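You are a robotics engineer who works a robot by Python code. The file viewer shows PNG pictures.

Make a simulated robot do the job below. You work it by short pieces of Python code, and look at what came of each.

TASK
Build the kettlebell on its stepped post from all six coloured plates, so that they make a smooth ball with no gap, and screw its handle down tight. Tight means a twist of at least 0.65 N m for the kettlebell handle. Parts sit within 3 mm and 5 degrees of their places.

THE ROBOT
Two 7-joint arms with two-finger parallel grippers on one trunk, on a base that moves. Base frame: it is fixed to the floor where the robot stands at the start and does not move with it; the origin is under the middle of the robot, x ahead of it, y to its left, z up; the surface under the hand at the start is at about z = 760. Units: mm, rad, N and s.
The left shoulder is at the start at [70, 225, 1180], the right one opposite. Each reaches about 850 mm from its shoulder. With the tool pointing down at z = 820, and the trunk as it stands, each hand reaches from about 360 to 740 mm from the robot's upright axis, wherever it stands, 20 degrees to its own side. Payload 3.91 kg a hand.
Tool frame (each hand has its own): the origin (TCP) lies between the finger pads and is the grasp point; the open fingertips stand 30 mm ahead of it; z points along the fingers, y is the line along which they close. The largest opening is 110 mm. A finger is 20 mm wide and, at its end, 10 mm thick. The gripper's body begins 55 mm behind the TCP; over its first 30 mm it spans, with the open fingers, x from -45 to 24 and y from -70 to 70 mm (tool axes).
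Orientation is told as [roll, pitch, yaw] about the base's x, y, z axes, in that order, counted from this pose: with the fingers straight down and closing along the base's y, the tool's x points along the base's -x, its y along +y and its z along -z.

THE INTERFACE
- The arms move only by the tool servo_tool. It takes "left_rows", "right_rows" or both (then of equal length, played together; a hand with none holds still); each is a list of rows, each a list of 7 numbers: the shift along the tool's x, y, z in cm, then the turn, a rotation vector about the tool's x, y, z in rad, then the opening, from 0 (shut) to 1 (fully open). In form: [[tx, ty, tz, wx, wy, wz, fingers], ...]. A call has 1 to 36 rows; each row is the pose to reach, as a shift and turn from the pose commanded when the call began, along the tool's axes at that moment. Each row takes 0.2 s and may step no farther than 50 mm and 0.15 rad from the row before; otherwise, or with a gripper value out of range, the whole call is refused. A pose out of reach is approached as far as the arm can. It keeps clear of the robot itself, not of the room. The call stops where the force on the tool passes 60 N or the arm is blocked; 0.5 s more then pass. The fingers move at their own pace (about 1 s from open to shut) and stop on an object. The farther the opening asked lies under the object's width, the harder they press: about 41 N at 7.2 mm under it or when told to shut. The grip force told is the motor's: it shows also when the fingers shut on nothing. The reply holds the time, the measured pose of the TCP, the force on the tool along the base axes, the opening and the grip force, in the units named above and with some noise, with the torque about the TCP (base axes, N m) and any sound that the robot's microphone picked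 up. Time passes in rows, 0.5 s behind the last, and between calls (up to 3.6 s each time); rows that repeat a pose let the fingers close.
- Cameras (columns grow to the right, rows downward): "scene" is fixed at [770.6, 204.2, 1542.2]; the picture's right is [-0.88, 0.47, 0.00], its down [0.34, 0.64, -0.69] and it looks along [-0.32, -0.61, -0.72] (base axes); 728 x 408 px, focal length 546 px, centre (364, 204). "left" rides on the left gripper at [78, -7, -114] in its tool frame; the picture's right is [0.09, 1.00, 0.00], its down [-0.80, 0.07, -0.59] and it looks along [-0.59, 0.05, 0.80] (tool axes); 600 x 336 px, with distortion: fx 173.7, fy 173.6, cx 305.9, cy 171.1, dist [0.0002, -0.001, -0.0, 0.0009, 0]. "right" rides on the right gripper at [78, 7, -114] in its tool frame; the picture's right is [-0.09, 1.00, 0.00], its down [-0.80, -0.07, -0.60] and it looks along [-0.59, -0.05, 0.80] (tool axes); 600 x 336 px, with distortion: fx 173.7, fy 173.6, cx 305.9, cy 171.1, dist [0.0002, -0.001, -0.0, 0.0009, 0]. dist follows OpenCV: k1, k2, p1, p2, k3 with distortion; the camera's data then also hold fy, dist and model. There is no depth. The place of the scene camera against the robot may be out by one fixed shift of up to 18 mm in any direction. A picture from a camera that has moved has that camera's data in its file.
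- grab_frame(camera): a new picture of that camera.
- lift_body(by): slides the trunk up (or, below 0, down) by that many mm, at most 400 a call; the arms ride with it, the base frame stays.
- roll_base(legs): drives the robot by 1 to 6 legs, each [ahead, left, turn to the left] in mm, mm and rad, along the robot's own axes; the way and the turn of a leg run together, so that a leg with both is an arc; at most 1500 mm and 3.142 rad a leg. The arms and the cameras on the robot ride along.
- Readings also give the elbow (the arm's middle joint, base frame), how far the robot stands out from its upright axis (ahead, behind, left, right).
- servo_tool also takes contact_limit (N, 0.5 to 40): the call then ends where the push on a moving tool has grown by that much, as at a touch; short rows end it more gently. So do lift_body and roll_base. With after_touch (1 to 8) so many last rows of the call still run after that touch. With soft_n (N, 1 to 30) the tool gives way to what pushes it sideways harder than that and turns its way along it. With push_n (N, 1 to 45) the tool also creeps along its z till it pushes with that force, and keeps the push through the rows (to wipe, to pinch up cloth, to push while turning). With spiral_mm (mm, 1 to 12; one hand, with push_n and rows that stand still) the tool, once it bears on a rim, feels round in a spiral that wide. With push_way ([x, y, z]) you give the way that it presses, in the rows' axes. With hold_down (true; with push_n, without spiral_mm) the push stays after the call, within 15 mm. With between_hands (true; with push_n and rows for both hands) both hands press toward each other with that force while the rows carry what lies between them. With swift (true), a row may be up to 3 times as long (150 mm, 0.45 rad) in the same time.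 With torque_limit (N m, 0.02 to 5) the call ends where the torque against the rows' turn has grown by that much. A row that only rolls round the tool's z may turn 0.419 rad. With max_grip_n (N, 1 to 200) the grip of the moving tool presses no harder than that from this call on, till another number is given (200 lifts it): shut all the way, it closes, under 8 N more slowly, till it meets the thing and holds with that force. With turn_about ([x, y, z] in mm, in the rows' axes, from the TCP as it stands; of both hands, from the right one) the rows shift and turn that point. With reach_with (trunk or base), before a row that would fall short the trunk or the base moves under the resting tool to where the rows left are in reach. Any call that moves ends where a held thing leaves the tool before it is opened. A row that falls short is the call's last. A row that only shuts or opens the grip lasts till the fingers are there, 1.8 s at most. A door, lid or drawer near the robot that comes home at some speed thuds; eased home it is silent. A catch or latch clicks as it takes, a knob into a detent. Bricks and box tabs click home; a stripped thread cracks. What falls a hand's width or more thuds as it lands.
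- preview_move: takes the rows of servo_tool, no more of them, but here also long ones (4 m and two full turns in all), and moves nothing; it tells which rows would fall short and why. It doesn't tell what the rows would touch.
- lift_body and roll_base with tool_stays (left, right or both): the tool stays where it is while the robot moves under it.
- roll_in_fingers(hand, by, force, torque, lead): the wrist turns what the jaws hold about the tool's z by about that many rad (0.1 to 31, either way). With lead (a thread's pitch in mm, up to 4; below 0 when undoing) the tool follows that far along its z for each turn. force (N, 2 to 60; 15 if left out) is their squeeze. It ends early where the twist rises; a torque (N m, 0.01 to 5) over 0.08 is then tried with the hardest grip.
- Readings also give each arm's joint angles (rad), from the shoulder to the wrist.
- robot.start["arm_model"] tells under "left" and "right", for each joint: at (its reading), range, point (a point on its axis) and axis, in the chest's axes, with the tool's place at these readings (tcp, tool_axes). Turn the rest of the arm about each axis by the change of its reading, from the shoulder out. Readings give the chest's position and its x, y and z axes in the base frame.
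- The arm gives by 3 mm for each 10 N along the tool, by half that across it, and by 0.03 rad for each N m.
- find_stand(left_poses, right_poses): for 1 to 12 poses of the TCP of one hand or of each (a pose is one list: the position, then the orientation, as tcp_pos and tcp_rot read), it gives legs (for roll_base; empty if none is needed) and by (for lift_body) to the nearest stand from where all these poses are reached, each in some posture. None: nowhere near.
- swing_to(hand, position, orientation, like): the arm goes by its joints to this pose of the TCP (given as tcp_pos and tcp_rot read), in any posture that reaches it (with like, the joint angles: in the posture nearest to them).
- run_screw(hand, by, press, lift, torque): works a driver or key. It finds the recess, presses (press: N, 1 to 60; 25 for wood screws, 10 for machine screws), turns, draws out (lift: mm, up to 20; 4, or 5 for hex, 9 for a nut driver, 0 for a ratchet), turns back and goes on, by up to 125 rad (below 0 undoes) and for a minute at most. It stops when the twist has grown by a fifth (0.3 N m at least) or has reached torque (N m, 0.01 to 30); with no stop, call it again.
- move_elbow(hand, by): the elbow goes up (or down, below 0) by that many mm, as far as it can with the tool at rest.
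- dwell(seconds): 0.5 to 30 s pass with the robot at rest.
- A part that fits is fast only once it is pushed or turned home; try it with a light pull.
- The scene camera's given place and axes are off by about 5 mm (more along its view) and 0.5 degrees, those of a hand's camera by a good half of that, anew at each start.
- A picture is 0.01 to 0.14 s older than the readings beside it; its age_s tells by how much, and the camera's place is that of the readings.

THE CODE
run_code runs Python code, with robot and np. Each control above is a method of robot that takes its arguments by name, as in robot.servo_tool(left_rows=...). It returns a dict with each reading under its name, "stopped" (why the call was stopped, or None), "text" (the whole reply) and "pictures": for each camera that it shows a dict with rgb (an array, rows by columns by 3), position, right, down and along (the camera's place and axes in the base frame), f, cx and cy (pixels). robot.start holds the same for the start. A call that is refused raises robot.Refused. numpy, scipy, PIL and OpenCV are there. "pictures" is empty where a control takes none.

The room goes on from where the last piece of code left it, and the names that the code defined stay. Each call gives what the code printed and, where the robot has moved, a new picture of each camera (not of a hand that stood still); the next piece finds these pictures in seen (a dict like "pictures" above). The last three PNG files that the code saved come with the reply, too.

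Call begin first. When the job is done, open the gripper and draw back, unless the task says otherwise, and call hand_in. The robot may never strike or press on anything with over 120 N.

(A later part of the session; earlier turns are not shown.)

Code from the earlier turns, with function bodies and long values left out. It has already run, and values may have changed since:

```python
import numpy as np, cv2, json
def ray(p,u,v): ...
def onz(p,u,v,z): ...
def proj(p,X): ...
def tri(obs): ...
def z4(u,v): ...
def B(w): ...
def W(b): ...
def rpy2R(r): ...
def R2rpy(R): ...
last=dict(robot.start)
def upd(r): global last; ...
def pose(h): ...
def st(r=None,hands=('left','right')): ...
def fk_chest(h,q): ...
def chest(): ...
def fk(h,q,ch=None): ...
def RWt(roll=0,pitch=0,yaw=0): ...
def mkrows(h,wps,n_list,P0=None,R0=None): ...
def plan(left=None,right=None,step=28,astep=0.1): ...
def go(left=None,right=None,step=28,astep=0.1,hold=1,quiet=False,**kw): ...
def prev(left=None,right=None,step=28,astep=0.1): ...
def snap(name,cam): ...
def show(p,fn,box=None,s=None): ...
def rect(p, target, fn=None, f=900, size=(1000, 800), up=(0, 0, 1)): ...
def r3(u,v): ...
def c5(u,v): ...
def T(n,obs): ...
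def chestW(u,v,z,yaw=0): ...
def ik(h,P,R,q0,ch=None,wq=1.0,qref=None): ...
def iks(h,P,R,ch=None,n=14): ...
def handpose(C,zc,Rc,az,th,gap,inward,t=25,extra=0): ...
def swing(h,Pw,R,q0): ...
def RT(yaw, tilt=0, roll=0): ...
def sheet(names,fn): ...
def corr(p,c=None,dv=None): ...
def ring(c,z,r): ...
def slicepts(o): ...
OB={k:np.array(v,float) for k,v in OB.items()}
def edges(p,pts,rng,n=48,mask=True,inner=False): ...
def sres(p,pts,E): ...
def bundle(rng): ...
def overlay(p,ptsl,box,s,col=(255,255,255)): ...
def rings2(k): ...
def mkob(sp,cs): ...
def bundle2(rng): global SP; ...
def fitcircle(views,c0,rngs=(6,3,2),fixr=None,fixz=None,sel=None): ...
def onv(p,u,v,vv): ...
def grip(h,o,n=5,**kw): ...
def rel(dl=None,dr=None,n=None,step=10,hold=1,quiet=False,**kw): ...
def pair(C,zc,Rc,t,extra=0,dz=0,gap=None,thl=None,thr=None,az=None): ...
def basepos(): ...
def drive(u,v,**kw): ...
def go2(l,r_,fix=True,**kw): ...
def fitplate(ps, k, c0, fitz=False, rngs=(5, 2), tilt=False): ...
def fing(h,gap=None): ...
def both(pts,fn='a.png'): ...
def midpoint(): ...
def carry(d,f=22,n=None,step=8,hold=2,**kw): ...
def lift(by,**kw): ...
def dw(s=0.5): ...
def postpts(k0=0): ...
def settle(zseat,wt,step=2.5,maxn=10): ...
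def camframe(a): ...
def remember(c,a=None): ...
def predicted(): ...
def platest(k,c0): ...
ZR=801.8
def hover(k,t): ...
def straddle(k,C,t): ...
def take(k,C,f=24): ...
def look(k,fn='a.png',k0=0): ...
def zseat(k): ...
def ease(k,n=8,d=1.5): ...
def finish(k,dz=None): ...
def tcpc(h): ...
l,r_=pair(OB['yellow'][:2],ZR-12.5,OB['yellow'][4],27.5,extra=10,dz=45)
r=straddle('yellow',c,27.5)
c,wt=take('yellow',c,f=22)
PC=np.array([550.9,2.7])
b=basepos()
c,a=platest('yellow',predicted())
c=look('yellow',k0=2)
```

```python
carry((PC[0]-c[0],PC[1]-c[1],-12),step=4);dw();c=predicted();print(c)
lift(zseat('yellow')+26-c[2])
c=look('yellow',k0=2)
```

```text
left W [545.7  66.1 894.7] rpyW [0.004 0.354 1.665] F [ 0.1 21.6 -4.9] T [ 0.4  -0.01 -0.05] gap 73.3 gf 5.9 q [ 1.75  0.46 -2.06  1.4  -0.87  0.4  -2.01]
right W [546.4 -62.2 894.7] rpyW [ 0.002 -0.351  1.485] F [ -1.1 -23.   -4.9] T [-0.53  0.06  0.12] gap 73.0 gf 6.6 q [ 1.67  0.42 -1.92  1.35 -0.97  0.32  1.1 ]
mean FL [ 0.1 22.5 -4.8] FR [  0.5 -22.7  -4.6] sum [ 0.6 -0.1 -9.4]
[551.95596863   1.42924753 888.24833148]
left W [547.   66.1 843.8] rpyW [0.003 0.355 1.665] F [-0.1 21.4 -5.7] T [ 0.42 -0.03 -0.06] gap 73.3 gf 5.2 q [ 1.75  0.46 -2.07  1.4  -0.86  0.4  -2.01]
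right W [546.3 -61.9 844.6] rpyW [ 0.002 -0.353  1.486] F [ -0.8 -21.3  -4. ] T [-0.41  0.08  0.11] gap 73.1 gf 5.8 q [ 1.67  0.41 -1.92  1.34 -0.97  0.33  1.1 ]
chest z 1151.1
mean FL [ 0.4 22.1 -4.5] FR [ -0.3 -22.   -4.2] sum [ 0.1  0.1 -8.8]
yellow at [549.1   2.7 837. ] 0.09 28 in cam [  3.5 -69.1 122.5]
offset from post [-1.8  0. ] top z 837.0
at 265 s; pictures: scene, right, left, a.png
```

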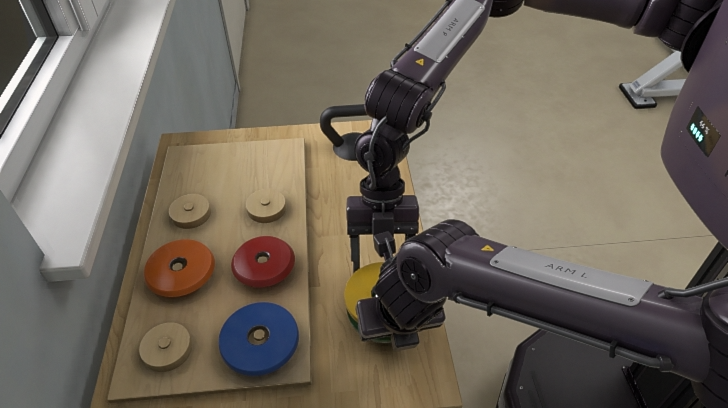

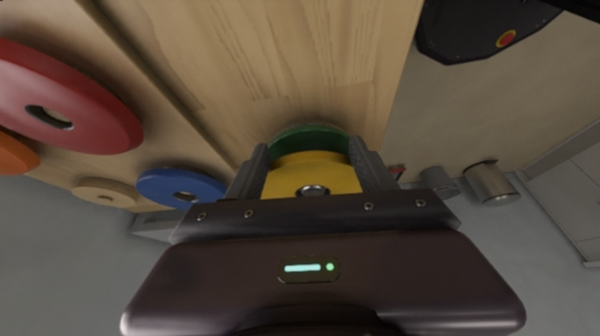

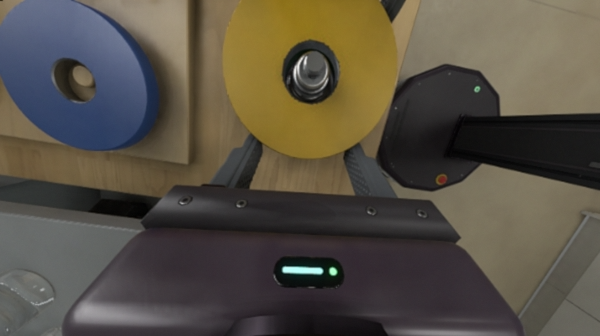

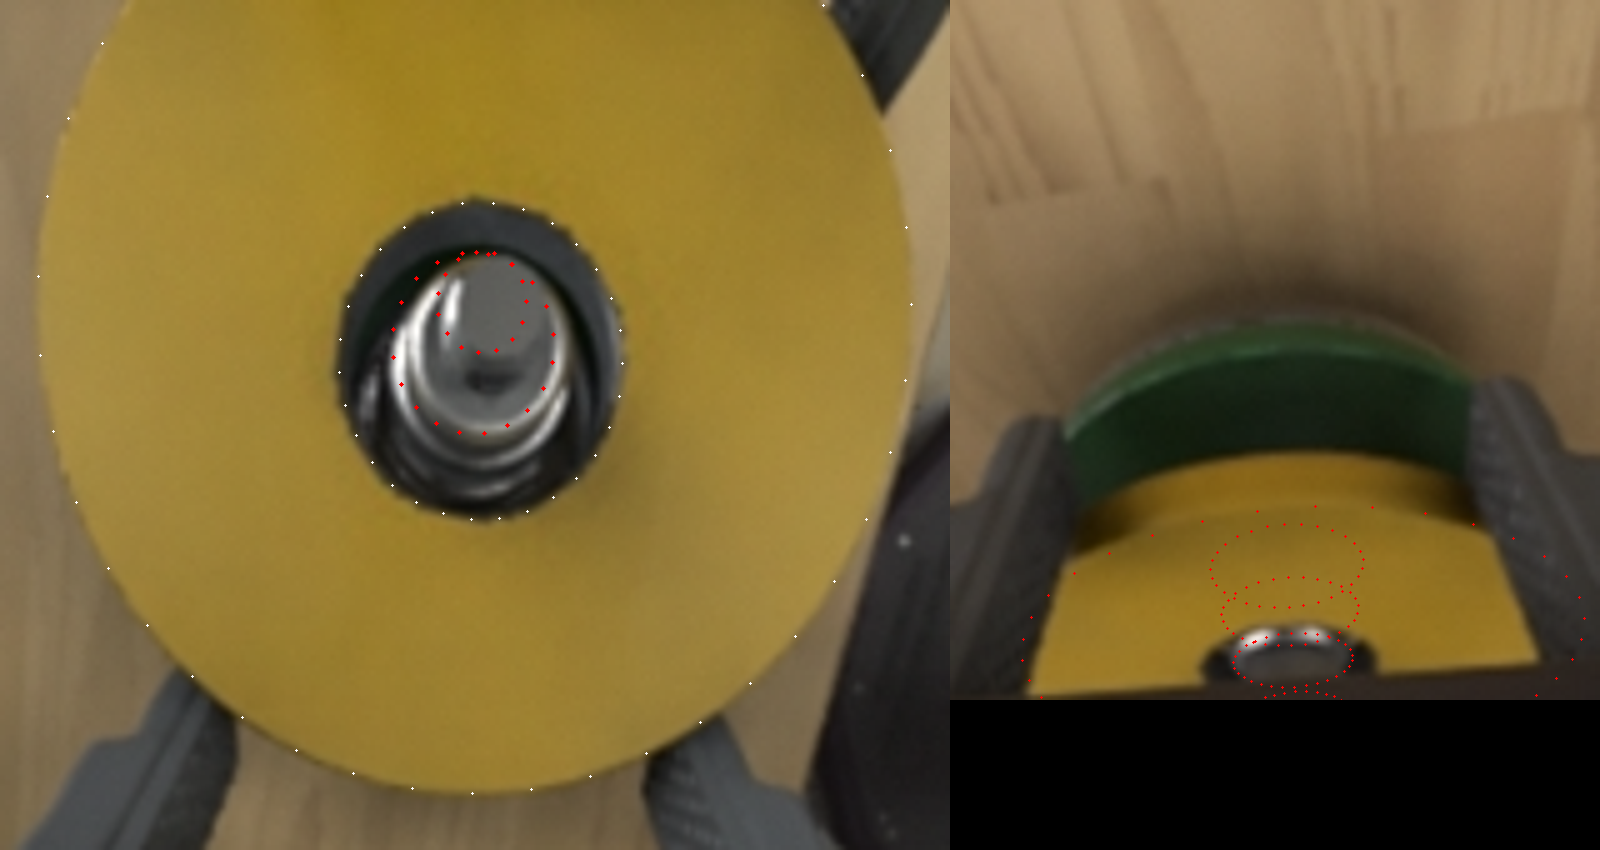

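```python
lift(-11)
settle(zseat('yellow'),wt)
c=look('yellow',k0=2)
```

```text
left W [545.4  66.1 832.6] rpyW [0.003 0.355 1.665] F [ 0.3 21.3 -4.3] T [ 0.48 -0.02 -0.02] gap 73.3 gf 6.0 q [ 1.74  0.46 -2.05  1.39 -0.87  0.39 -2.02]
right W [545.2 -62.2 831.7] rpyW [ 0.003 -0.352  1.485] F [ -0.2 -21.9  -4.7] T [-0.42  0.07  0.05] gap 73.1 gf 6.0 q [ 1.66  0.42 -1.91  1.34 -0.98  0.32  1.09]
chest z 1140.7
mean FL [ 0.3 21.7 -5.4] FR [ -0.2 -22.   -4.4] sum [ 0.1 -0.3 -9.8]
   plate [ 1.1 -0.8] above seat 11.4
mean FL [-0.7 21.7 -4.6] FR [  0.5 -22.3  -4.8] sum [-0.2 -0.6 -9.3]
   plate [0.5 1. ] above seat 10.9
mean FL [ 0.2 22.  -4.9] FR [ -0.2 -22.4  -4.3] sum [-0.  -0.4 -9.3]
   plate [ 0.5 -0. ] above seat 7.1
mean FL [-1.6 22.3 -1.4] FR [ -0.2 -22.9  -2.2] sum [-1.8 -0.7 -3.5]
   plate [ 0.2 -0.6] above seat 5.1
mean FL [-2.1 23.2  3.8] FR [ -2.3 -23.    1.5] sum [-4.3  0.2  5.4]
   plate [1.1 1.1] above seat 6.8
mean FL [-2.5 23.   4.1] FR [ -2.8 -23.    1.5] sum [-5.3  0.1  5.6]
yellow at [552.   4. 817.] 0.11 31 in cam [  3.5 -69.2 123. ]
offset from post [1.1 1.3] top z 817.0
at 272 s; pictures: scene, right, left, a.png
```

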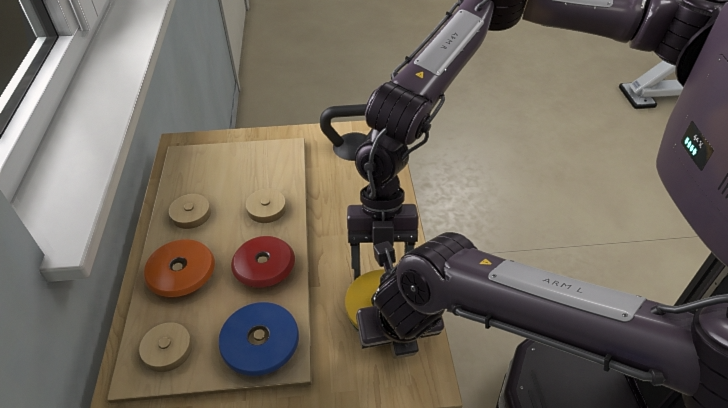

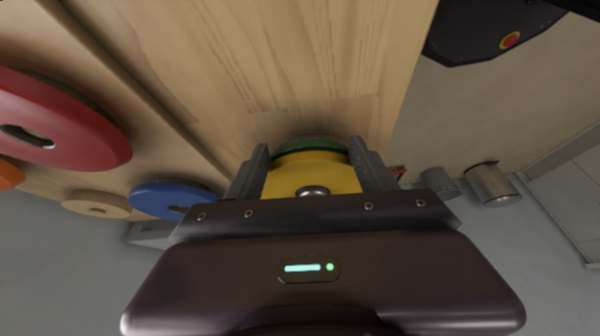

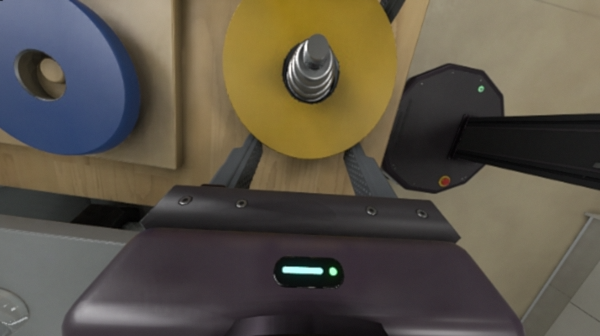

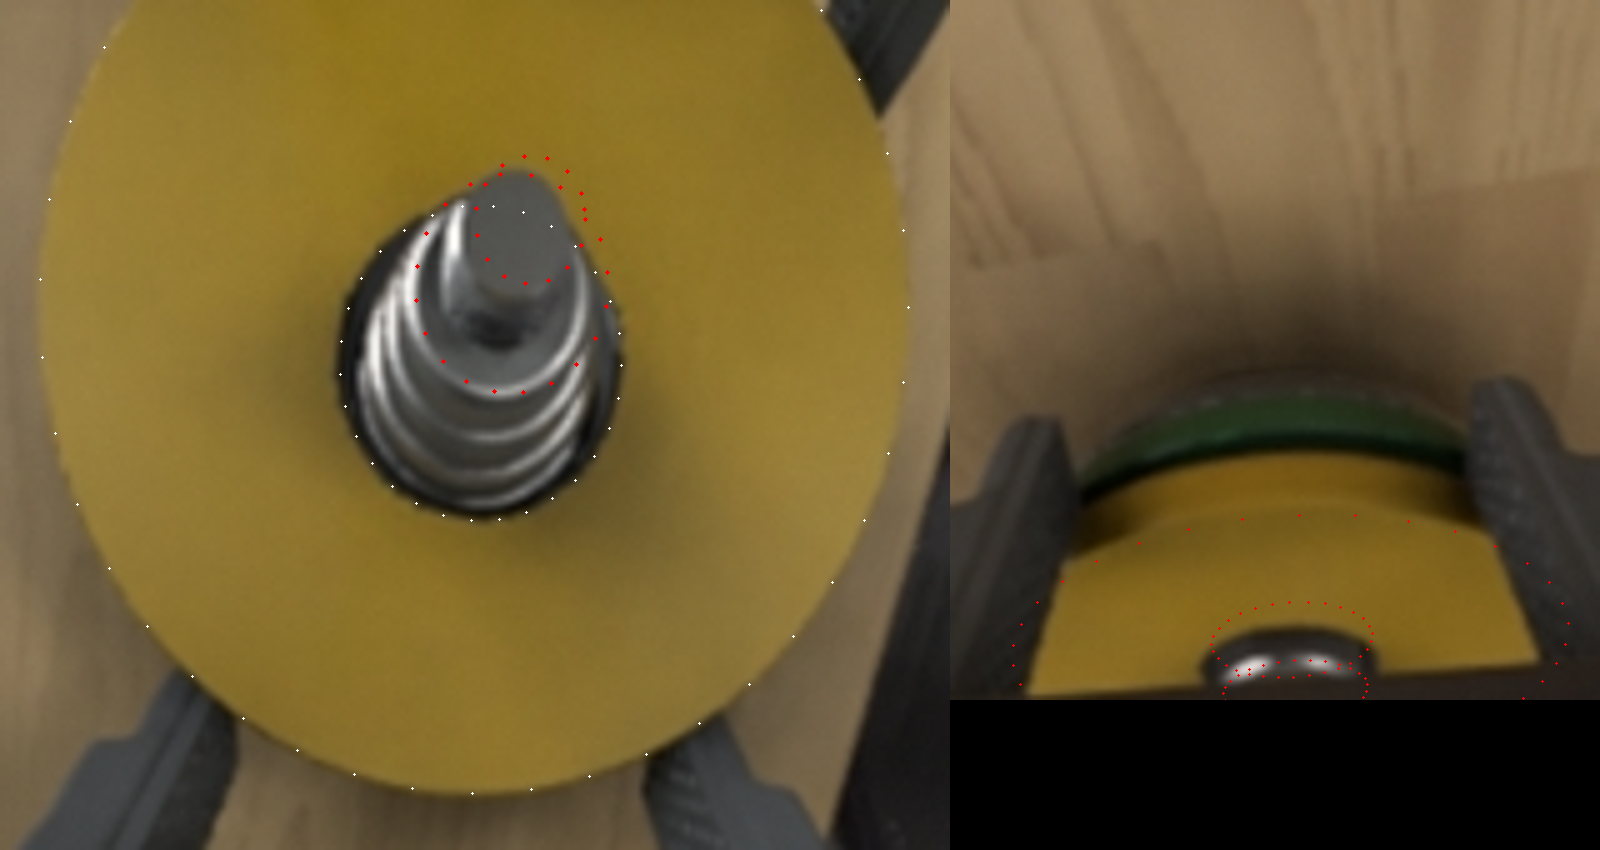

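```python
lift(2);dw()
c=ease('yellow',12)
```

```text
left W [545.4  67.8 824.3] rpyW [0.007 0.358 1.665] F [-4.5 23.5  2.7] T [ 0.34  0.03 -0.1 ] gap 73.3 gf 5.8 q [ 1.76  0.46 -2.06  1.39 -0.87  0.41 -2.01]
right W [546.6 -61.6 824.4] rpyW [ 0.006 -0.354  1.483] F [ -1.1 -24.7  -0.9] T [-0.4   0.11  0.06] gap 73.1 gf 6.5 q [ 1.67  0.41 -1.91  1.34 -0.98  0.33  1.1 ]
chest z 1126.1
mean FL [-2.9 22.6  1.2] FR [ -0.3 -23.   -2.2] sum [-3.1 -0.4 -1. ]
mean FL [ 0.3 18.3 -1. ] FR [ -0.9 -18.6  -2.5] sum [-0.6 -0.3 -3.5]
yellow at [550.6   3.6 816.9] 0.12 31 in cam [  3.5 -69.2 123.1]
    above seat 6.1 gaps 73.4 73.1
mean FL [-0.5 16.  -1.3] FR [ -0.1 -16.8  -2.5] sum [-0.6 -0.9 -3.8]
yellow at [550.2   3.2 816.5] 0.12 31 in cam [  3.4 -69.3 123.1]
    above seat 5.7 gaps 73.4 73.1
mean FL [-2.2 14.9 -0.4] FR [ -0.4 -14.8  -3.1] sum [-2.6  0.1 -3.5]
yellow at [550.5   2.  816.2] 0.11 31 in cam [  3.4 -69.3 123.2]
    above seat 5.4 gaps 73.4 73.1
mean FL [ 0.1 12.7 -1.3] FR [ -0.  -11.3  -1.6] sum [ 0.1  1.4 -2.9]
yellow at [551.6   3.3 816.4] 0.14 31 in cam [  3.4 -69.4 123.3]
    above seat 5.6 gaps 73.3 73.1
mean FL [ 0.   9.  -1.7] FR [ 0.3 -8.9 -1.8] sum [ 0.3  0.1 -3.4]
yellow at [550.7   2.5 817.4] 0.12 31 in cam [  3.4 -69.5 123.4]
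    above seat 6.6 gaps 73.3 73.0
mean FL [-0.   6.5 -2.3] FR [-0.4 -5.5 -4.3] sum [-0.5  1.  -6.7]
yellow at [550.3   4.2 816.6] 0.11 31 in cam [  3.3 -69.7 123.5]
    above seat 5.8 gaps 73.3 72.8
mean FL [ 0.3  3.5 -3. ] FR [-0.5 -3.2 -4.7] sum [-0.2  0.3 -7.7]
yellow at [551.4   3.9 816.7] 0.09 32 in cam [  3.3 -70.2 123.7]
    above seat 5.9 gaps 72.2 72.2
mean FL [ 0.   3.4 -4. ] FR [-0.5 -3.6 -3.4] sum [-0.5 -0.3 -7.5]
yellow at [550.4   3.3 811.3] 0.11 33 in cam [  3.3 -72.9 127.3]
    above seat 0.5 gaps 72.1 71.8
mean FL [ 0.1  2.5 -3. ] FR [ 0.8 -3.1 -3.8] sum [ 0.9 -0.6 -6.8]
yellow at [549.2   1.6 811.6] 0.1 33 in cam [  3.2 -73.9 128.6]
    above seat 0.8 gaps 72.4 71.8
mean FL [-0.4  1.4 -1.7] FR [-0.7 -1.7 -2. ] sum [-1.1 -0.2 -3.7]
yellow at [550.5   3.  810.9] 0.08 33 in cam [  3.2 -74.7 129.7]
    above seat 0.1 gaps 72.0 71.5
mean FL [-1.3  0.8 -0.8] FR [-1.1 -1.5  0.3] sum [-2.4 -0.8 -0.5]
yellow at [550.1   3.2 810.3] 0.13 33 in cam [  4.4 -75.9 130.3]
    above seat -0.5 gaps 72.0 71.4
mean FL [-0.2  0.7 -0.3] FR [ 0.1 -0.1  0. ] sum [-0.1  0.6 -0.3]
yellow at [550.5   3.3 810.4] 0.12 33 in cam [  4.2 -75.9 130.6]
    above seat -0.4 gaps 72.0 71.3
at 289 s; pictures: scene, right, left
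```

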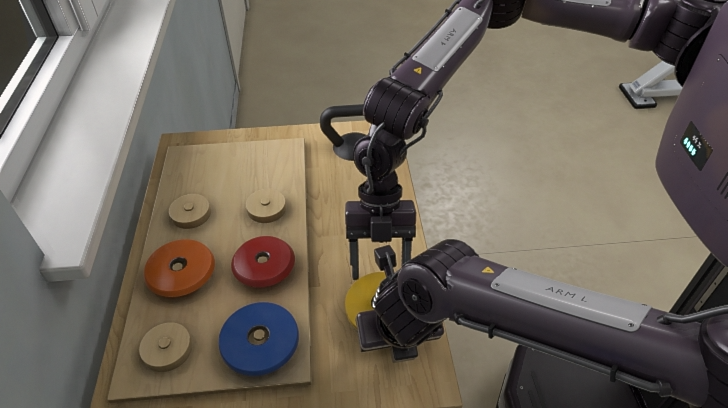

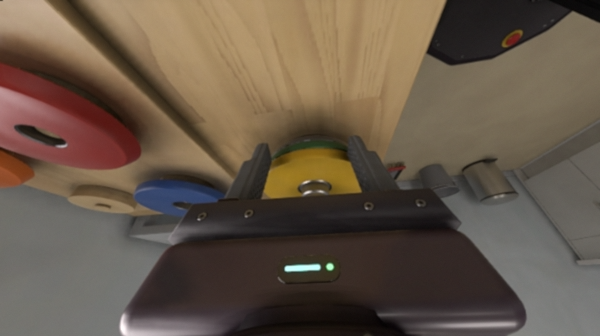

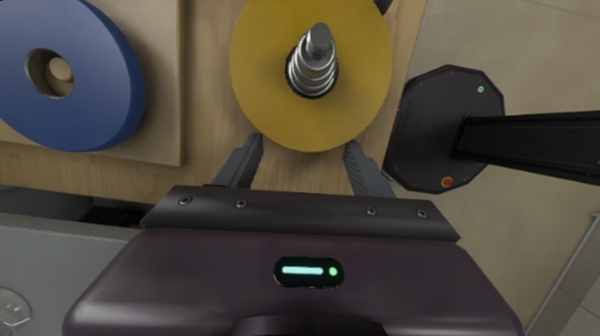

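```python
c=finish('yellow')
drive(172,35)
c=hover('blue',27.5)
r=straddle('blue',c,27.5)
assert not r.get('stopped')
c,wt=take('blue',c,f=22)
```

```text
left W [546.3  75.6 824.3] rpyW [1.000e-03 3.850e-01 1.653e+00] F [ 0.1 -0.3 -0.3] T [-0.    0.03  0.  ] gap 71.9 gf 0.0 q [ 1.76  0.5  -2.06  1.4  -0.85  0.42 -2.04]
right W [548.6 -71.9 825. ] rpyW [-0.004 -0.382  1.494] F [ 0.4 -0.1  0. ] T [0.01 0.06 0.  ] gap 71.3 gf 0.1 q [ 1.66  0.45 -1.91  1.35 -0.96  0.34  1.06]
mean FL [-0.1  0.  -0.4] FR [-0.1 -0.2  0.2] sum [-0.2 -0.1 -0.2]
left W [546.5  85.9 824.9] rpyW [0.003 0.384 1.655] F [-0.7  1.   0.3] T [-0.01 -0.    0.02] gap 71.9 gf 0.1 q [ 1.76  0.52 -2.07  1.41 -0.85  0.43 -2.06]
right W [549.4 -81.6 825.9] rpyW [-0.004 -0.382  1.494] F [-0.7 -1.   0.2] T [-0.02  0.01 -0.03] gap 71.3 gf 0.0 q [ 1.67  0.48 -1.91  1.36 -0.96  0.35  1.05]
mean FL [ 0.1 -0.   0.3] FR [-0.4 -0.5  0. ] sum [-0.3 -0.5  0.3]
yellow at [551.7   3.  812.1] 0.09 29 in cam [  6.6 -89.9 127. ]
above seat 1.3
left W [547.2  87.8 855.4] rpyW [1.000e-03 3.830e-01 1.652e+00] F [ 0.4 -0.  -0.4] T [-0.02  0.02  0.03] gap 71.9 gf 0.0 q [ 1.82  0.53 -2.05  1.44 -0.9   0.46 -2.05]
right W [550.1 -83.3 854.9] rpyW [-0.002 -0.382  1.494] F [-0.3 -1.1  0.2] T [ 0.02 -0.02  0.01] gap 71.3 gf 0.2 q [ 1.73  0.49 -1.91  1.38 -1.    0.38  1.07]
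left W [548.7  86.6 917.8] rpyW [1.000e-03 3.830e-01 1.652e+00] F [ 0.   0.  -0.1] T [-0.02 -0.01  0.  ] gap 71.9 gf 0.0 q [ 1.93  0.54 -2.02  1.45 -0.99  0.53 -2.03]
right W [548.4 -80.8 914.4] rpyW [-0.004 -0.382  1.494] F [0.6 0.5 0. ] T [0.   0.   0.04] gap 71.3 gf 0.1 q [ 1.82  0.5  -1.85  1.4  -1.1   0.44  1.09]
yellow at [551.6   3.8 811.7] 0.08 48 in cam [   3.4 -112.5  215.9]
left W [746.3 134.1 915.9] rpyW [0.002 0.382 1.648] F [0.5 0.4 0. ] T [ 0.02 -0.   -0.01] gap 71.9 gf 0.0 q [ 1.93  0.54 -2.02  1.45 -0.99  0.53 -2.03]
right W [746.9 -33.8 914. ] rpyW [-0.002 -0.382  1.489] F [0.4 0.6 0.4] T [0.02 0.02 0.  ] gap 71.3 gf 0.0 q [ 1.82  0.5  -1.85  1.4  -1.1   0.44  1.09]
base [ 1.68434e+02  3.47430e+01 -5.00000e-03] chest z 1129.0
left W [742.8 115.2 857.2] rpyW [0.002 0.382 1.648] F [ 0.7 -0.3 -0.2] T [-0.01 -0.03 -0.01] gap 71.9 gf 0.0 q [ 1.81  0.5  -2.03  1.43 -0.9   0.44 -2.02]
right W [743.2 -42.8 855.8] rpyW [-0.004 -0.382  1.489] F [ 0.2 -1.1  0. ] T [0. 0. 0.] gap 71.3 gf 0.1 q [ 1.72  0.52 -1.88  1.41 -1.02  0.36  1.05]
  >> ["left joints allow a turn about the tool's z of: [1.222, -5.236]", "right joints allow a turn about the tool's z of: [2.094, -4.363]"]
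blue at [750.6  36.9 804.1] 0.11 41 in cam [  0.7 -94.9 166.5]
(array([751.37692513,  36.51574492, 801.8       ]), 0.48, 40)
left W [747.  112.7 810. ] rpyW [-0.007  0.384  1.652] F [-0.4 -0.2 -0.1] T [-0.   -0.02  0.01] gap 71.9 gf 0.1 q [ 1.72  0.47 -2.05  1.38 -0.83  0.38 -2.04]
right W [745.1 -40.6 813.6] rpyW [-1.000e-03 -3.820e-01  1.498e+00] F [ 0.2 -0.3  1. ] T [ 0.02  0.01 -0.01] gap 71.3 gf 0.0 q [ 1.63  0.48 -1.9   1.34 -0.96  0.33  1.01]
  >> ["left joints allow a turn about the tool's z of: [1.222, -5.411]", "right joints allow a turn about the tool's z of: [2.269, -4.363]"]
err [ 1.1 -0.5 -1.1] [-0.7 -0.3  2.5]
left tcp by camera [747.2 111.3 809.4]
right tcp by camera [748.  -40.8 812.2]
left W [747.7 103.3 810.6] rpyW [-0.006  0.385  1.653] F [ 0.2  0.3 -0.4] T [-0.    0.03 -0.03] gap 71.9 gf 0.2 q [ 1.71  0.45 -2.04  1.37 -0.83  0.38 -2.02]
right W [746.2 -32.  810.8] rpyW [-1.000e-03 -3.820e-01  1.498e+00] F [-0.1 -0.4 -0.3] T [-0.    0.01 -0.02] gap 71.3 gf 0.2 q [ 1.63  0.46 -1.9   1.33 -0.96  0.33  1.02]
left W [746.3 101.2 808.1] rpyW [1.000e-03 3.640e-01 1.653e+00] F [-3.8 22.2  1. ] T [ 0.39  0.07 -0.32] gap 73.2 gf 4.4 q [ 1.71  0.42 -2.05  1.35 -0.85  0.39 -2.02]
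right W [746.7 -30.6 809.5] rpyW [ 0.002 -0.359  1.488] F [ -0.9 -21.1   0.7] T [-0.42 -0.03  0.14] gap 72.7 gf 4.6 q [ 1.62  0.44 -1.89  1.31 -0.98  0.32  1.03]
blue at [751.5  36.9 803.7] 0.12 32 in cam [  3.2 -68.9 121.4]
left W [749.3  99.6 815.4] rpyW [0.002 0.36  1.656] F [-0.8 20.5 -4.5] T [ 0.45  0.08 -0.29] gap 73.2 gf 4.2 q [ 1.71  0.42 -2.05  1.35 -0.85  0.39 -2.01]
right W [747.5 -29.3 816.1] rpyW [ 0.002 -0.356  1.488] F [  0.  -21.5  -5.2] T [-0.5  -0.    0.17] gap 72.7 gf 4.6 q [ 1.63  0.44 -1.9   1.31 -0.98  0.32  1.03]
chest z 1136.3
mean FL [-1.  20.5 -4.1] FR [  1.  -20.5  -5.1] sum [-0.  -0.  -9.2]
blue at [752.   37.  810.5] 0.1 32 in cam [  3.2 -68.8 121.3]
at 305 s; pictures: scene, right, left, a.png
```

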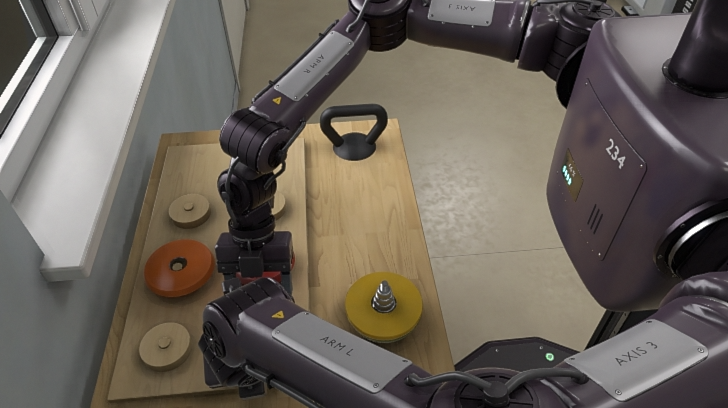

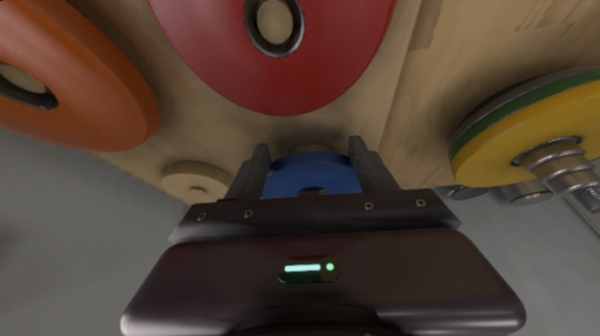

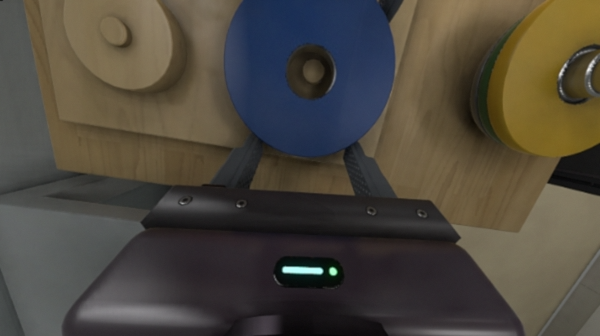

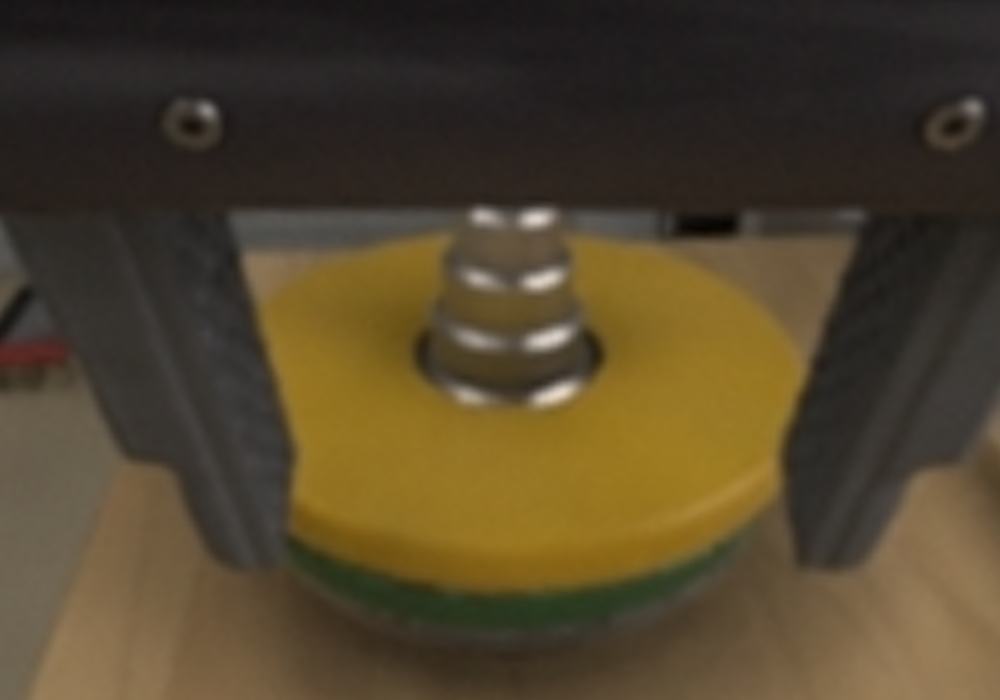

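```python
lift(903-c[2]);dw();c=predicted()
b=basepos();drive(b[0]+PC[0]-c[0],b[1]+PC[1]-c[1]);dw()
c,a=platest('blue',predicted());remember(c,a)
carry((PC[0]-c[0],PC[1]-c[1],-12),step=4);dw();c=predicted();print(c)
assert np.linalg.norm(c[:2]-PC)<3.5
lift(zseat('blue')+27-c[2])
c=look('blue',k0=3)
```

```text
left W [748.3  99.3 907.1] rpyW [0.002 0.36  1.656] F [-1.4 21.3 -5. ] T [ 0.46  0.07 -0.28] gap 73.2 gf 4.7 q [ 1.7   0.42 -2.04  1.35 -0.85  0.38 -2.02]
right W [749.3 -28.5 909.6] rpyW [ 0.002 -0.354  1.488] F [  1.8 -20.5  -5.1] T [-0.51  0.01  0.11] gap 72.7 gf 4.4 q [ 1.61  0.44 -1.89  1.31 -0.98  0.31  1.03]
chest z 1232.7
mean FL [-1.6 20.9 -4.6] FR [  1.5 -20.8  -4.9] sum [-0.1  0.2 -9.6]
left W [544.8  65.7 908. ] rpyW [0.005 0.361 1.655] F [-0.8 20.4 -5. ] T [ 0.48  0.09 -0.28] gap 73.2 gf 4.9 q [ 1.7   0.42 -2.04  1.35 -0.85  0.38 -2.02]
right W [545.4 -63.9 909.7] rpyW [ 0.002 -0.353  1.486] F [  0.9 -20.3  -4.4] T [-0.5  -0.05  0.11] gap 72.7 gf 5.4 q [ 1.61  0.44 -1.89  1.31 -0.98  0.3   1.03]
base [-3.1727e+01  2.1120e+00 -2.0000e-03] chest z 1232.8
mean FL [-1.  20.6 -4.2] FR [  1.  -21.   -4.9] sum [-0.  -0.5 -9.1]
blue at [551.2   2.8 902.9] 0.07 32 in cam [  3.1 -68.6 121. ]
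left W [546.9  65.4 895.4] rpyW [0.005 0.357 1.654] F [-0.7 21.3 -5.1] T [ 0.49  0.1  -0.36] gap 72.9 gf 4.9 q [ 1.68  0.41 -2.05  1.33 -0.84  0.37 -2.03]
right W [544.8 -64.7 897.2] rpyW [ 0.003 -0.355  1.484] F [  1.6 -21.3  -4.3] T [-0.52 -0.04  0.15] gap 72.8 gf 5.1 q [ 1.59  0.43 -1.9   1.3  -0.97  0.3   1.02]
mean FL [-1.1 21.8 -4.1] FR [  1.2 -21.8  -5.1] sum [ 0.   0.  -9.2]
[551.43804774   1.60649141 891.43288448]
left W [543.8  65.5 854.9] rpyW [0.004 0.357 1.654] F [-0.8 22.4 -4.9] T [ 0.49  0.08 -0.33] gap 72.9 gf 4.8 q [ 1.68  0.41 -2.05  1.33 -0.83  0.36 -2.02]
right W [545.6 -63.2 856.6] rpyW [ 0.003 -0.355  1.484] F [  1.9 -21.   -4.3] T [-0.52 -0.07  0.18] gap 72.8 gf 4.6 q [ 1.59  0.43 -1.9   1.3  -0.96  0.3   1.02]
chest z 1194.0
mean FL [-0.4 22.1 -4.4] FR [  1.1 -22.5  -4.5] sum [ 0.7 -0.4 -8.9]
blue at [549.9   2.1 849.3] 0.09 32 in cam [  3.1 -68.6 121.4]
offset from post [-1.  -0.6] top z 849.3
at 319 s; pictures: scene, right, left, a.png
```

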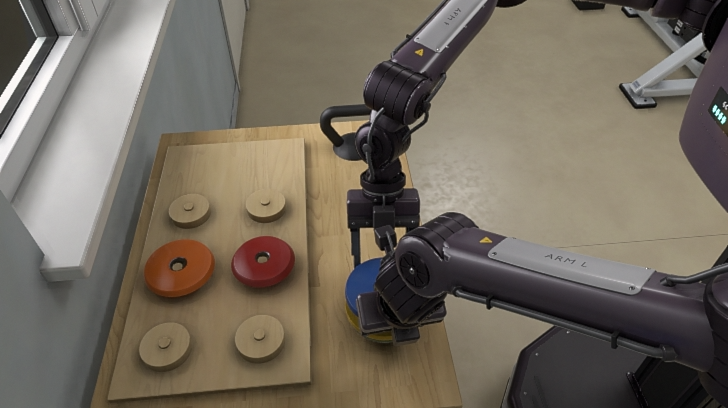

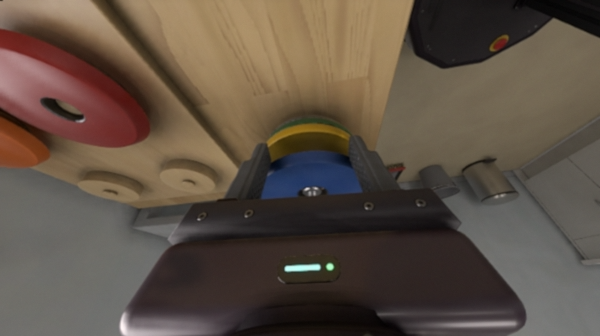

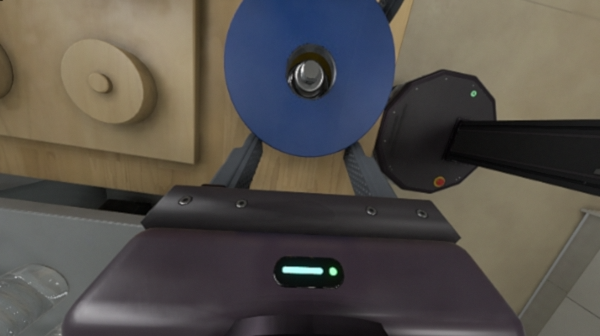

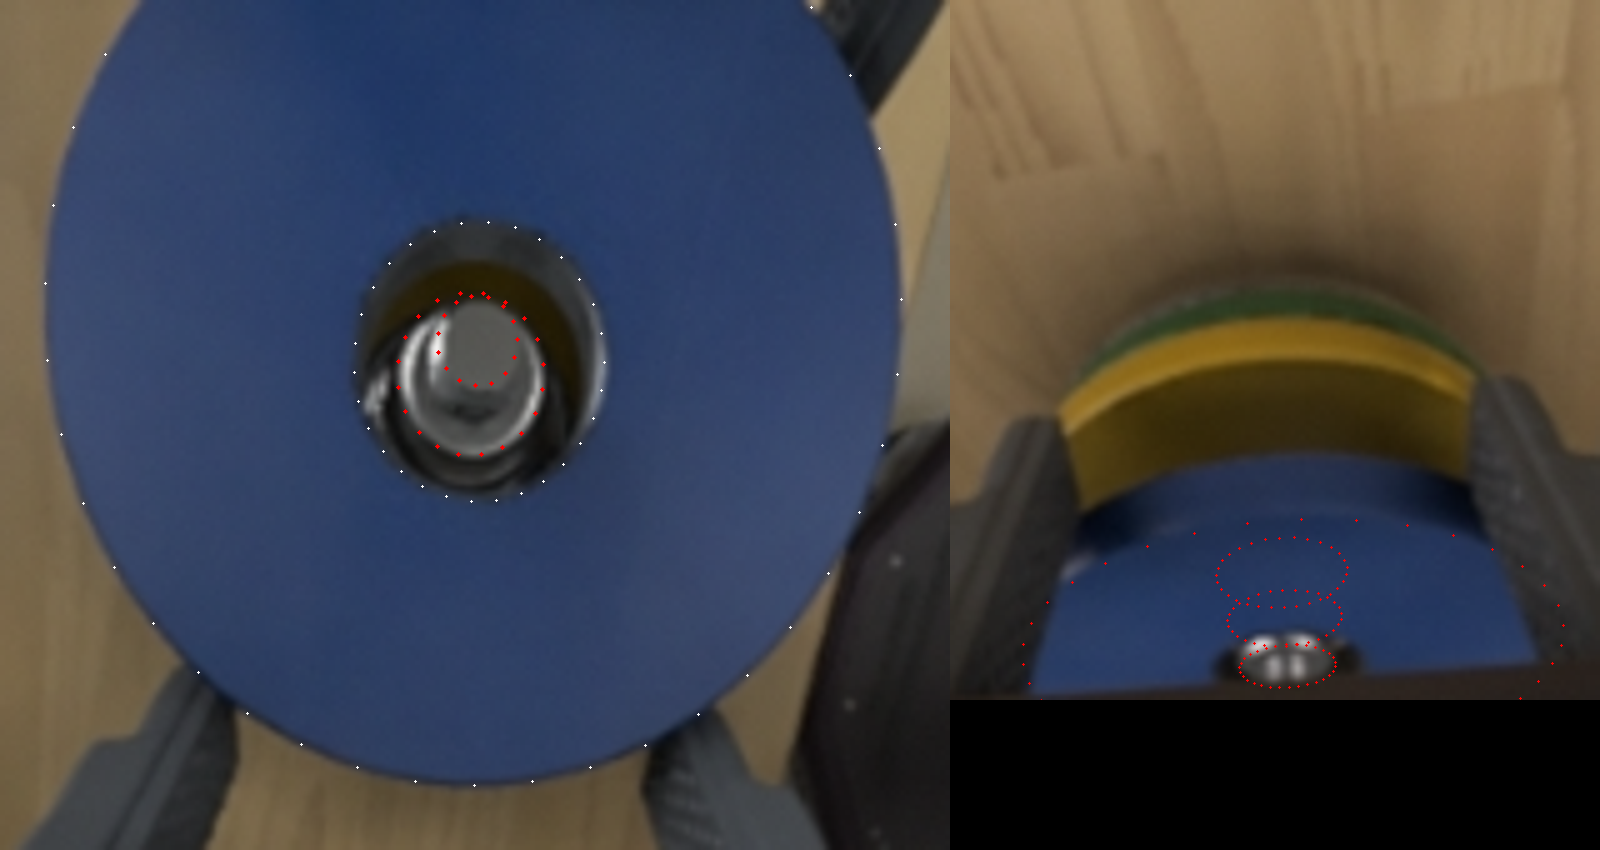

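```python
def settle(zseat,wt,step=2.5,maxn=10):
    for i in range(maxn):
        upd(robot.lift_body(by=-step));FL,FR=dw(0.5);c=predicted();print('   plate',(c[:2]-PC).round(1),'above seat',round(c[2]-zseat,1))
        if (FL+FR)[2]>-wt*0.55 or np.linalg.norm((FL+FR)[:2])>10: break
carry((0.5,1.0,-11),step=3)
settle(zseat('blue'),wt)
c=look('blue',k0=3)
```

```text
left W [545.7  67.4 844. ] rpyW [0.003 0.357 1.66 ] F [-0.3 21.9 -4.4] T [ 0.44  0.04 -0.24] gap 72.9 gf 4.6 q [ 1.66  0.41 -2.06  1.31 -0.82  0.36 -2.03]
right W [545.  -63.6 844.9] rpyW [ 0.005 -0.352  1.486] F [ -0.1 -22.5  -5.2] T [-0.49  0.01  0.24] gap 72.8 gf 4.9 q [ 1.57  0.42 -1.91  1.27 -0.95  0.3   1.01]
mean FL [-0.3 22.1 -4.4] FR [  0.3 -22.3  -5.1] sum [-0.  -0.1 -9.6]
   plate [0.5 0.3] above seat 12.3
mean FL [-0.5 21.9 -4.4] FR [  0.9 -22.2  -4.6] sum [ 0.5 -0.2 -9.1]
   plate [-0.2 -0.4] above seat 9.6
mean FL [-0.  22.4 -4.6] FR [  0.8 -21.9  -4.6] sum [ 0.8  0.4 -9.1]
   plate [0.6 1.1] above seat 7.8
mean FL [-1.6 22.8 -1.1] FR [  0.7 -22.   -4.6] sum [-0.9  0.8 -5.7]
   plate [0.1 0.9] above seat 8.0
mean FL [-3.  24.2  4.5] FR [  1.7 -22.8  -1.2] sum [-1.3  1.4  3.3]
   plate [-0.4 -0.7] above seat 8.2
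mean FL [-3.6 24.4  4.5] FR [  1.8 -23.3  -1.1] sum [-1.8  1.1  3.4]
blue at [550.4   2.1 830.4] 0.14 32 in cam [  3.1 -68.8 122.5]
offset from post [-0.5 -0.6] top z 830.4
at 327 s; pictures: scene, right, left, a.png
```

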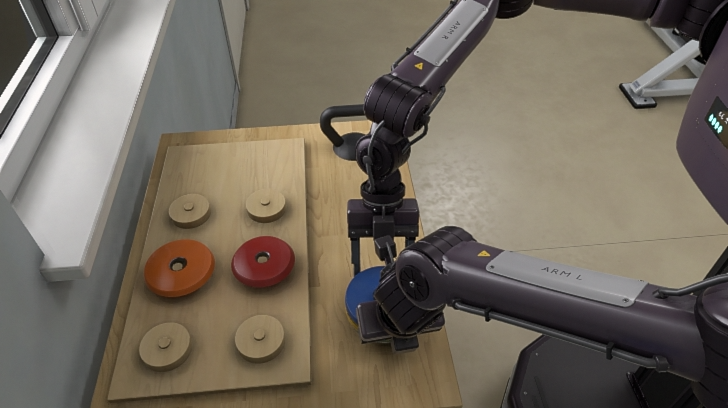

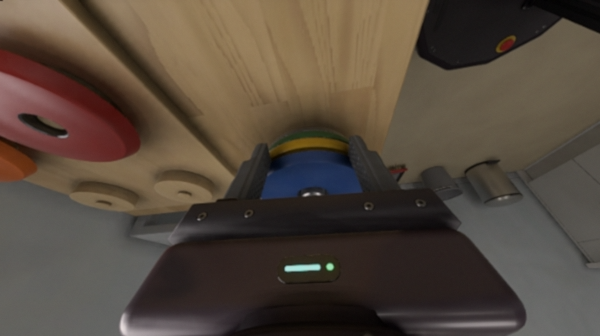

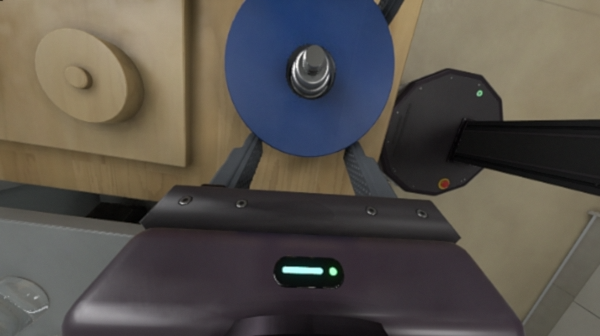

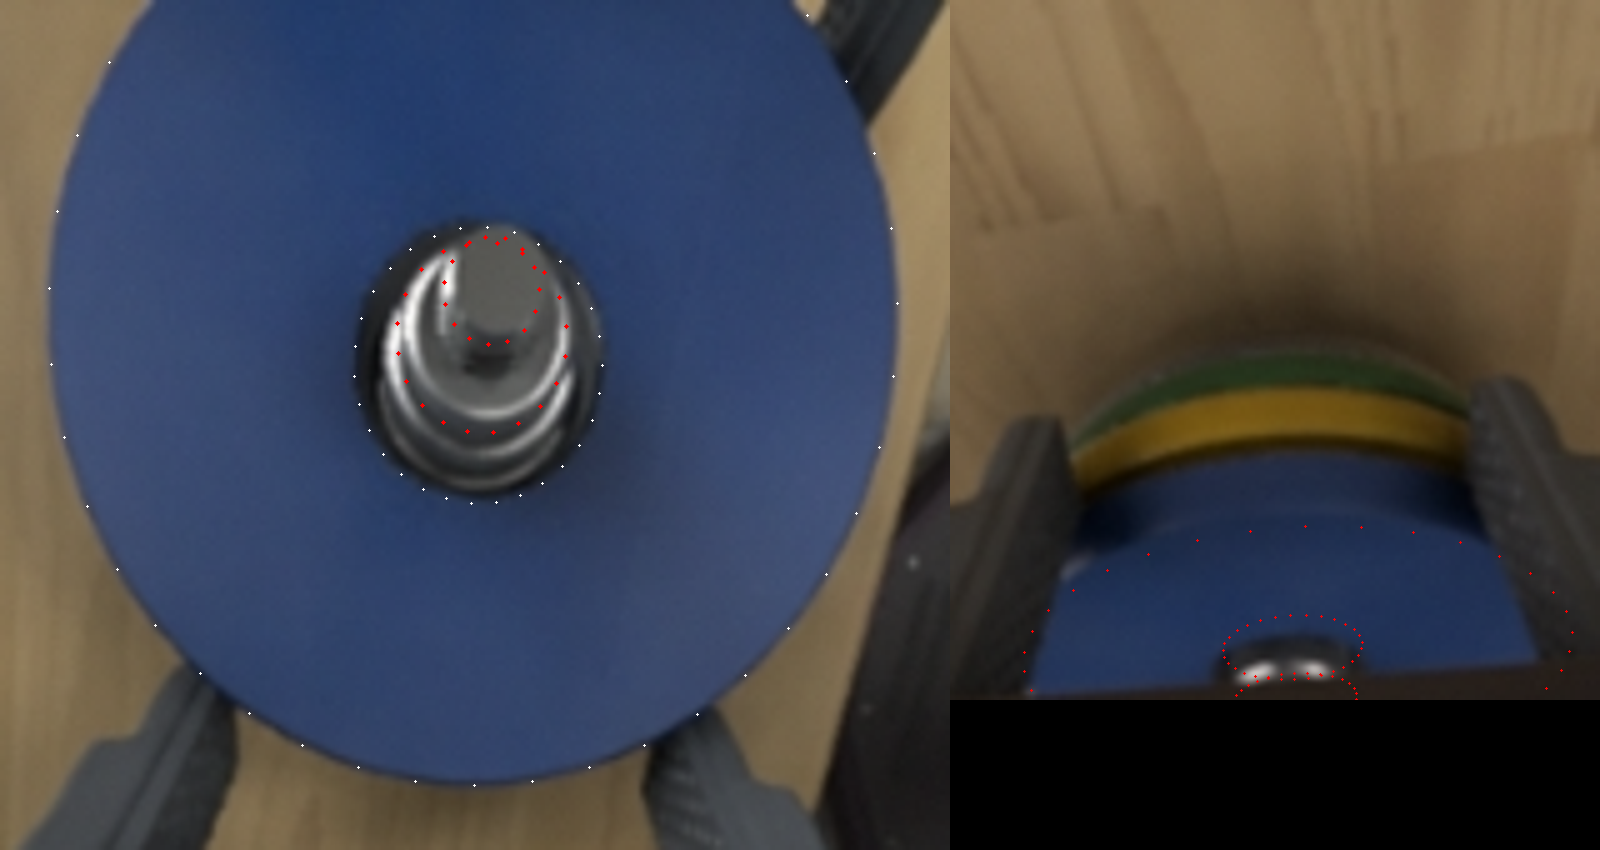

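```python
lift(2);dw()
rel(dl=(0,5,0),dr=(0,-5,0),step=1,hold=1,quiet=True)
c=ease('blue',10,1.2)
```

```text
left W [545.7  65.8 836.1] rpyW [0.003 0.361 1.655] F [-2.5 23.4  2.9] T [ 0.37  0.2  -0.37] gap 73.0 gf 5.5 q [ 1.65  0.41 -2.05  1.31 -0.82  0.36 -2.04]
right W [545.4 -62.2 835.7] rpyW [ 1.00e-03 -3.52e-01  1.48e+00] F [  2.2 -23.4  -4.1] T [-0.51  0.02  0.08] gap 72.9 gf 6.3 q [ 1.57  0.42 -1.9   1.27 -0.95  0.29  1.01]
chest z 1182.7
mean FL [-2.1 23.9  1.5] FR [  2.5 -22.6  -3.7] sum [ 0.4  1.3 -2.2]
mean FL [-0.4 12.3 -1.5] FR [  2.  -10.3  -4.9] sum [ 1.6  2.  -6.4]
blue at [551.2   3.7 829.3] 0.18 32 in cam [  3.1 -69.1 122.7]
    above seat 6.0 gaps 73.0 72.9
mean FL [-0.3  9.2 -1.6] FR [ 1.8 -8.3 -4.7] sum [ 1.5  0.9 -6.2]
blue at [550.6   3.8 831.4] 0.15 32 in cam [  3.1 -69.1 122.4]
    above seat 8.1 gaps 73.0 72.8
mean FL [-0.4  8.9 -2. ] FR [ 1.6 -6.9 -5.1] sum [ 1.1  2.  -7.1]
blue at [550.7   3.6 831.3] 0.16 32 in cam [  3.1 -69.2 122.5]
    above seat 8.0 gaps 73.0 72.8
mean FL [-0.8  6.4 -2. ] FR [ 1.4 -4.2 -4.9] sum [ 0.7  2.2 -6.9]
blue at [550.5   2.4 830.9] 0.15 33 in cam [  3.3 -69.5 122.4]
    above seat 7.6 gaps 72.8 72.2
mean FL [-0.9  4.3 -3. ] FR [ 1.6 -4.  -4.6] sum [ 0.7  0.3 -7.6]
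blue at [551.2   2.6 829.3] 0.27 32 in cam [  3.4 -70.1 124.2]
    above seat 6.0 gaps 72.6 72.1
mean FL [-1.   3.9 -3.6] FR [ 1.3 -3.7 -3.8] sum [ 0.3  0.1 -7.4]
blue at [550.1   3.1 826. ] 0.35 33 in cam [  3.8 -70.8 126. ]
    above seat 2.7 gaps 72.7 72.1
mean FL [-0.6  3.7 -4. ] FR [ 1.6 -3.2 -3.2] sum [ 1.   0.5 -7.2]
blue at [550.9   3.7 824.8] 0.2 33 in cam [  3.8 -72.3 126.7]
    above seat 1.5 gaps 72.6 71.9
mean FL [-2.2  3.6 -1.6] FR [ 1.8 -2.6 -1.7] sum [-0.5  1.  -3.3]
blue at [550.    2.3 823.8] 0.13 33 in cam [  3.2 -74.4 128.9]
    above seat 0.5 gaps 72.3 72.0
mean FL [-2.1  1.6 -1.5] FR [ 0.5 -2.5 -1.1] sum [-1.6 -0.9 -2.6]
blue at [551.5   3.9 823.9] 0.16 34 in cam [  3.3 -74.7 129.4]
    above seat 0.6 gaps 72.3 71.9
mean FL [-0.7  0.8 -0.7] FR [ 0.3 -0.6 -0.1] sum [-0.4  0.2 -0.8]
blue at [550.7   3.4 824.1] 0.13 34 in cam [  3.5 -75.4 130.3]
    above seat 0.8 gaps 71.8 71.6
at 342 s; pictures: scene, right, left
```

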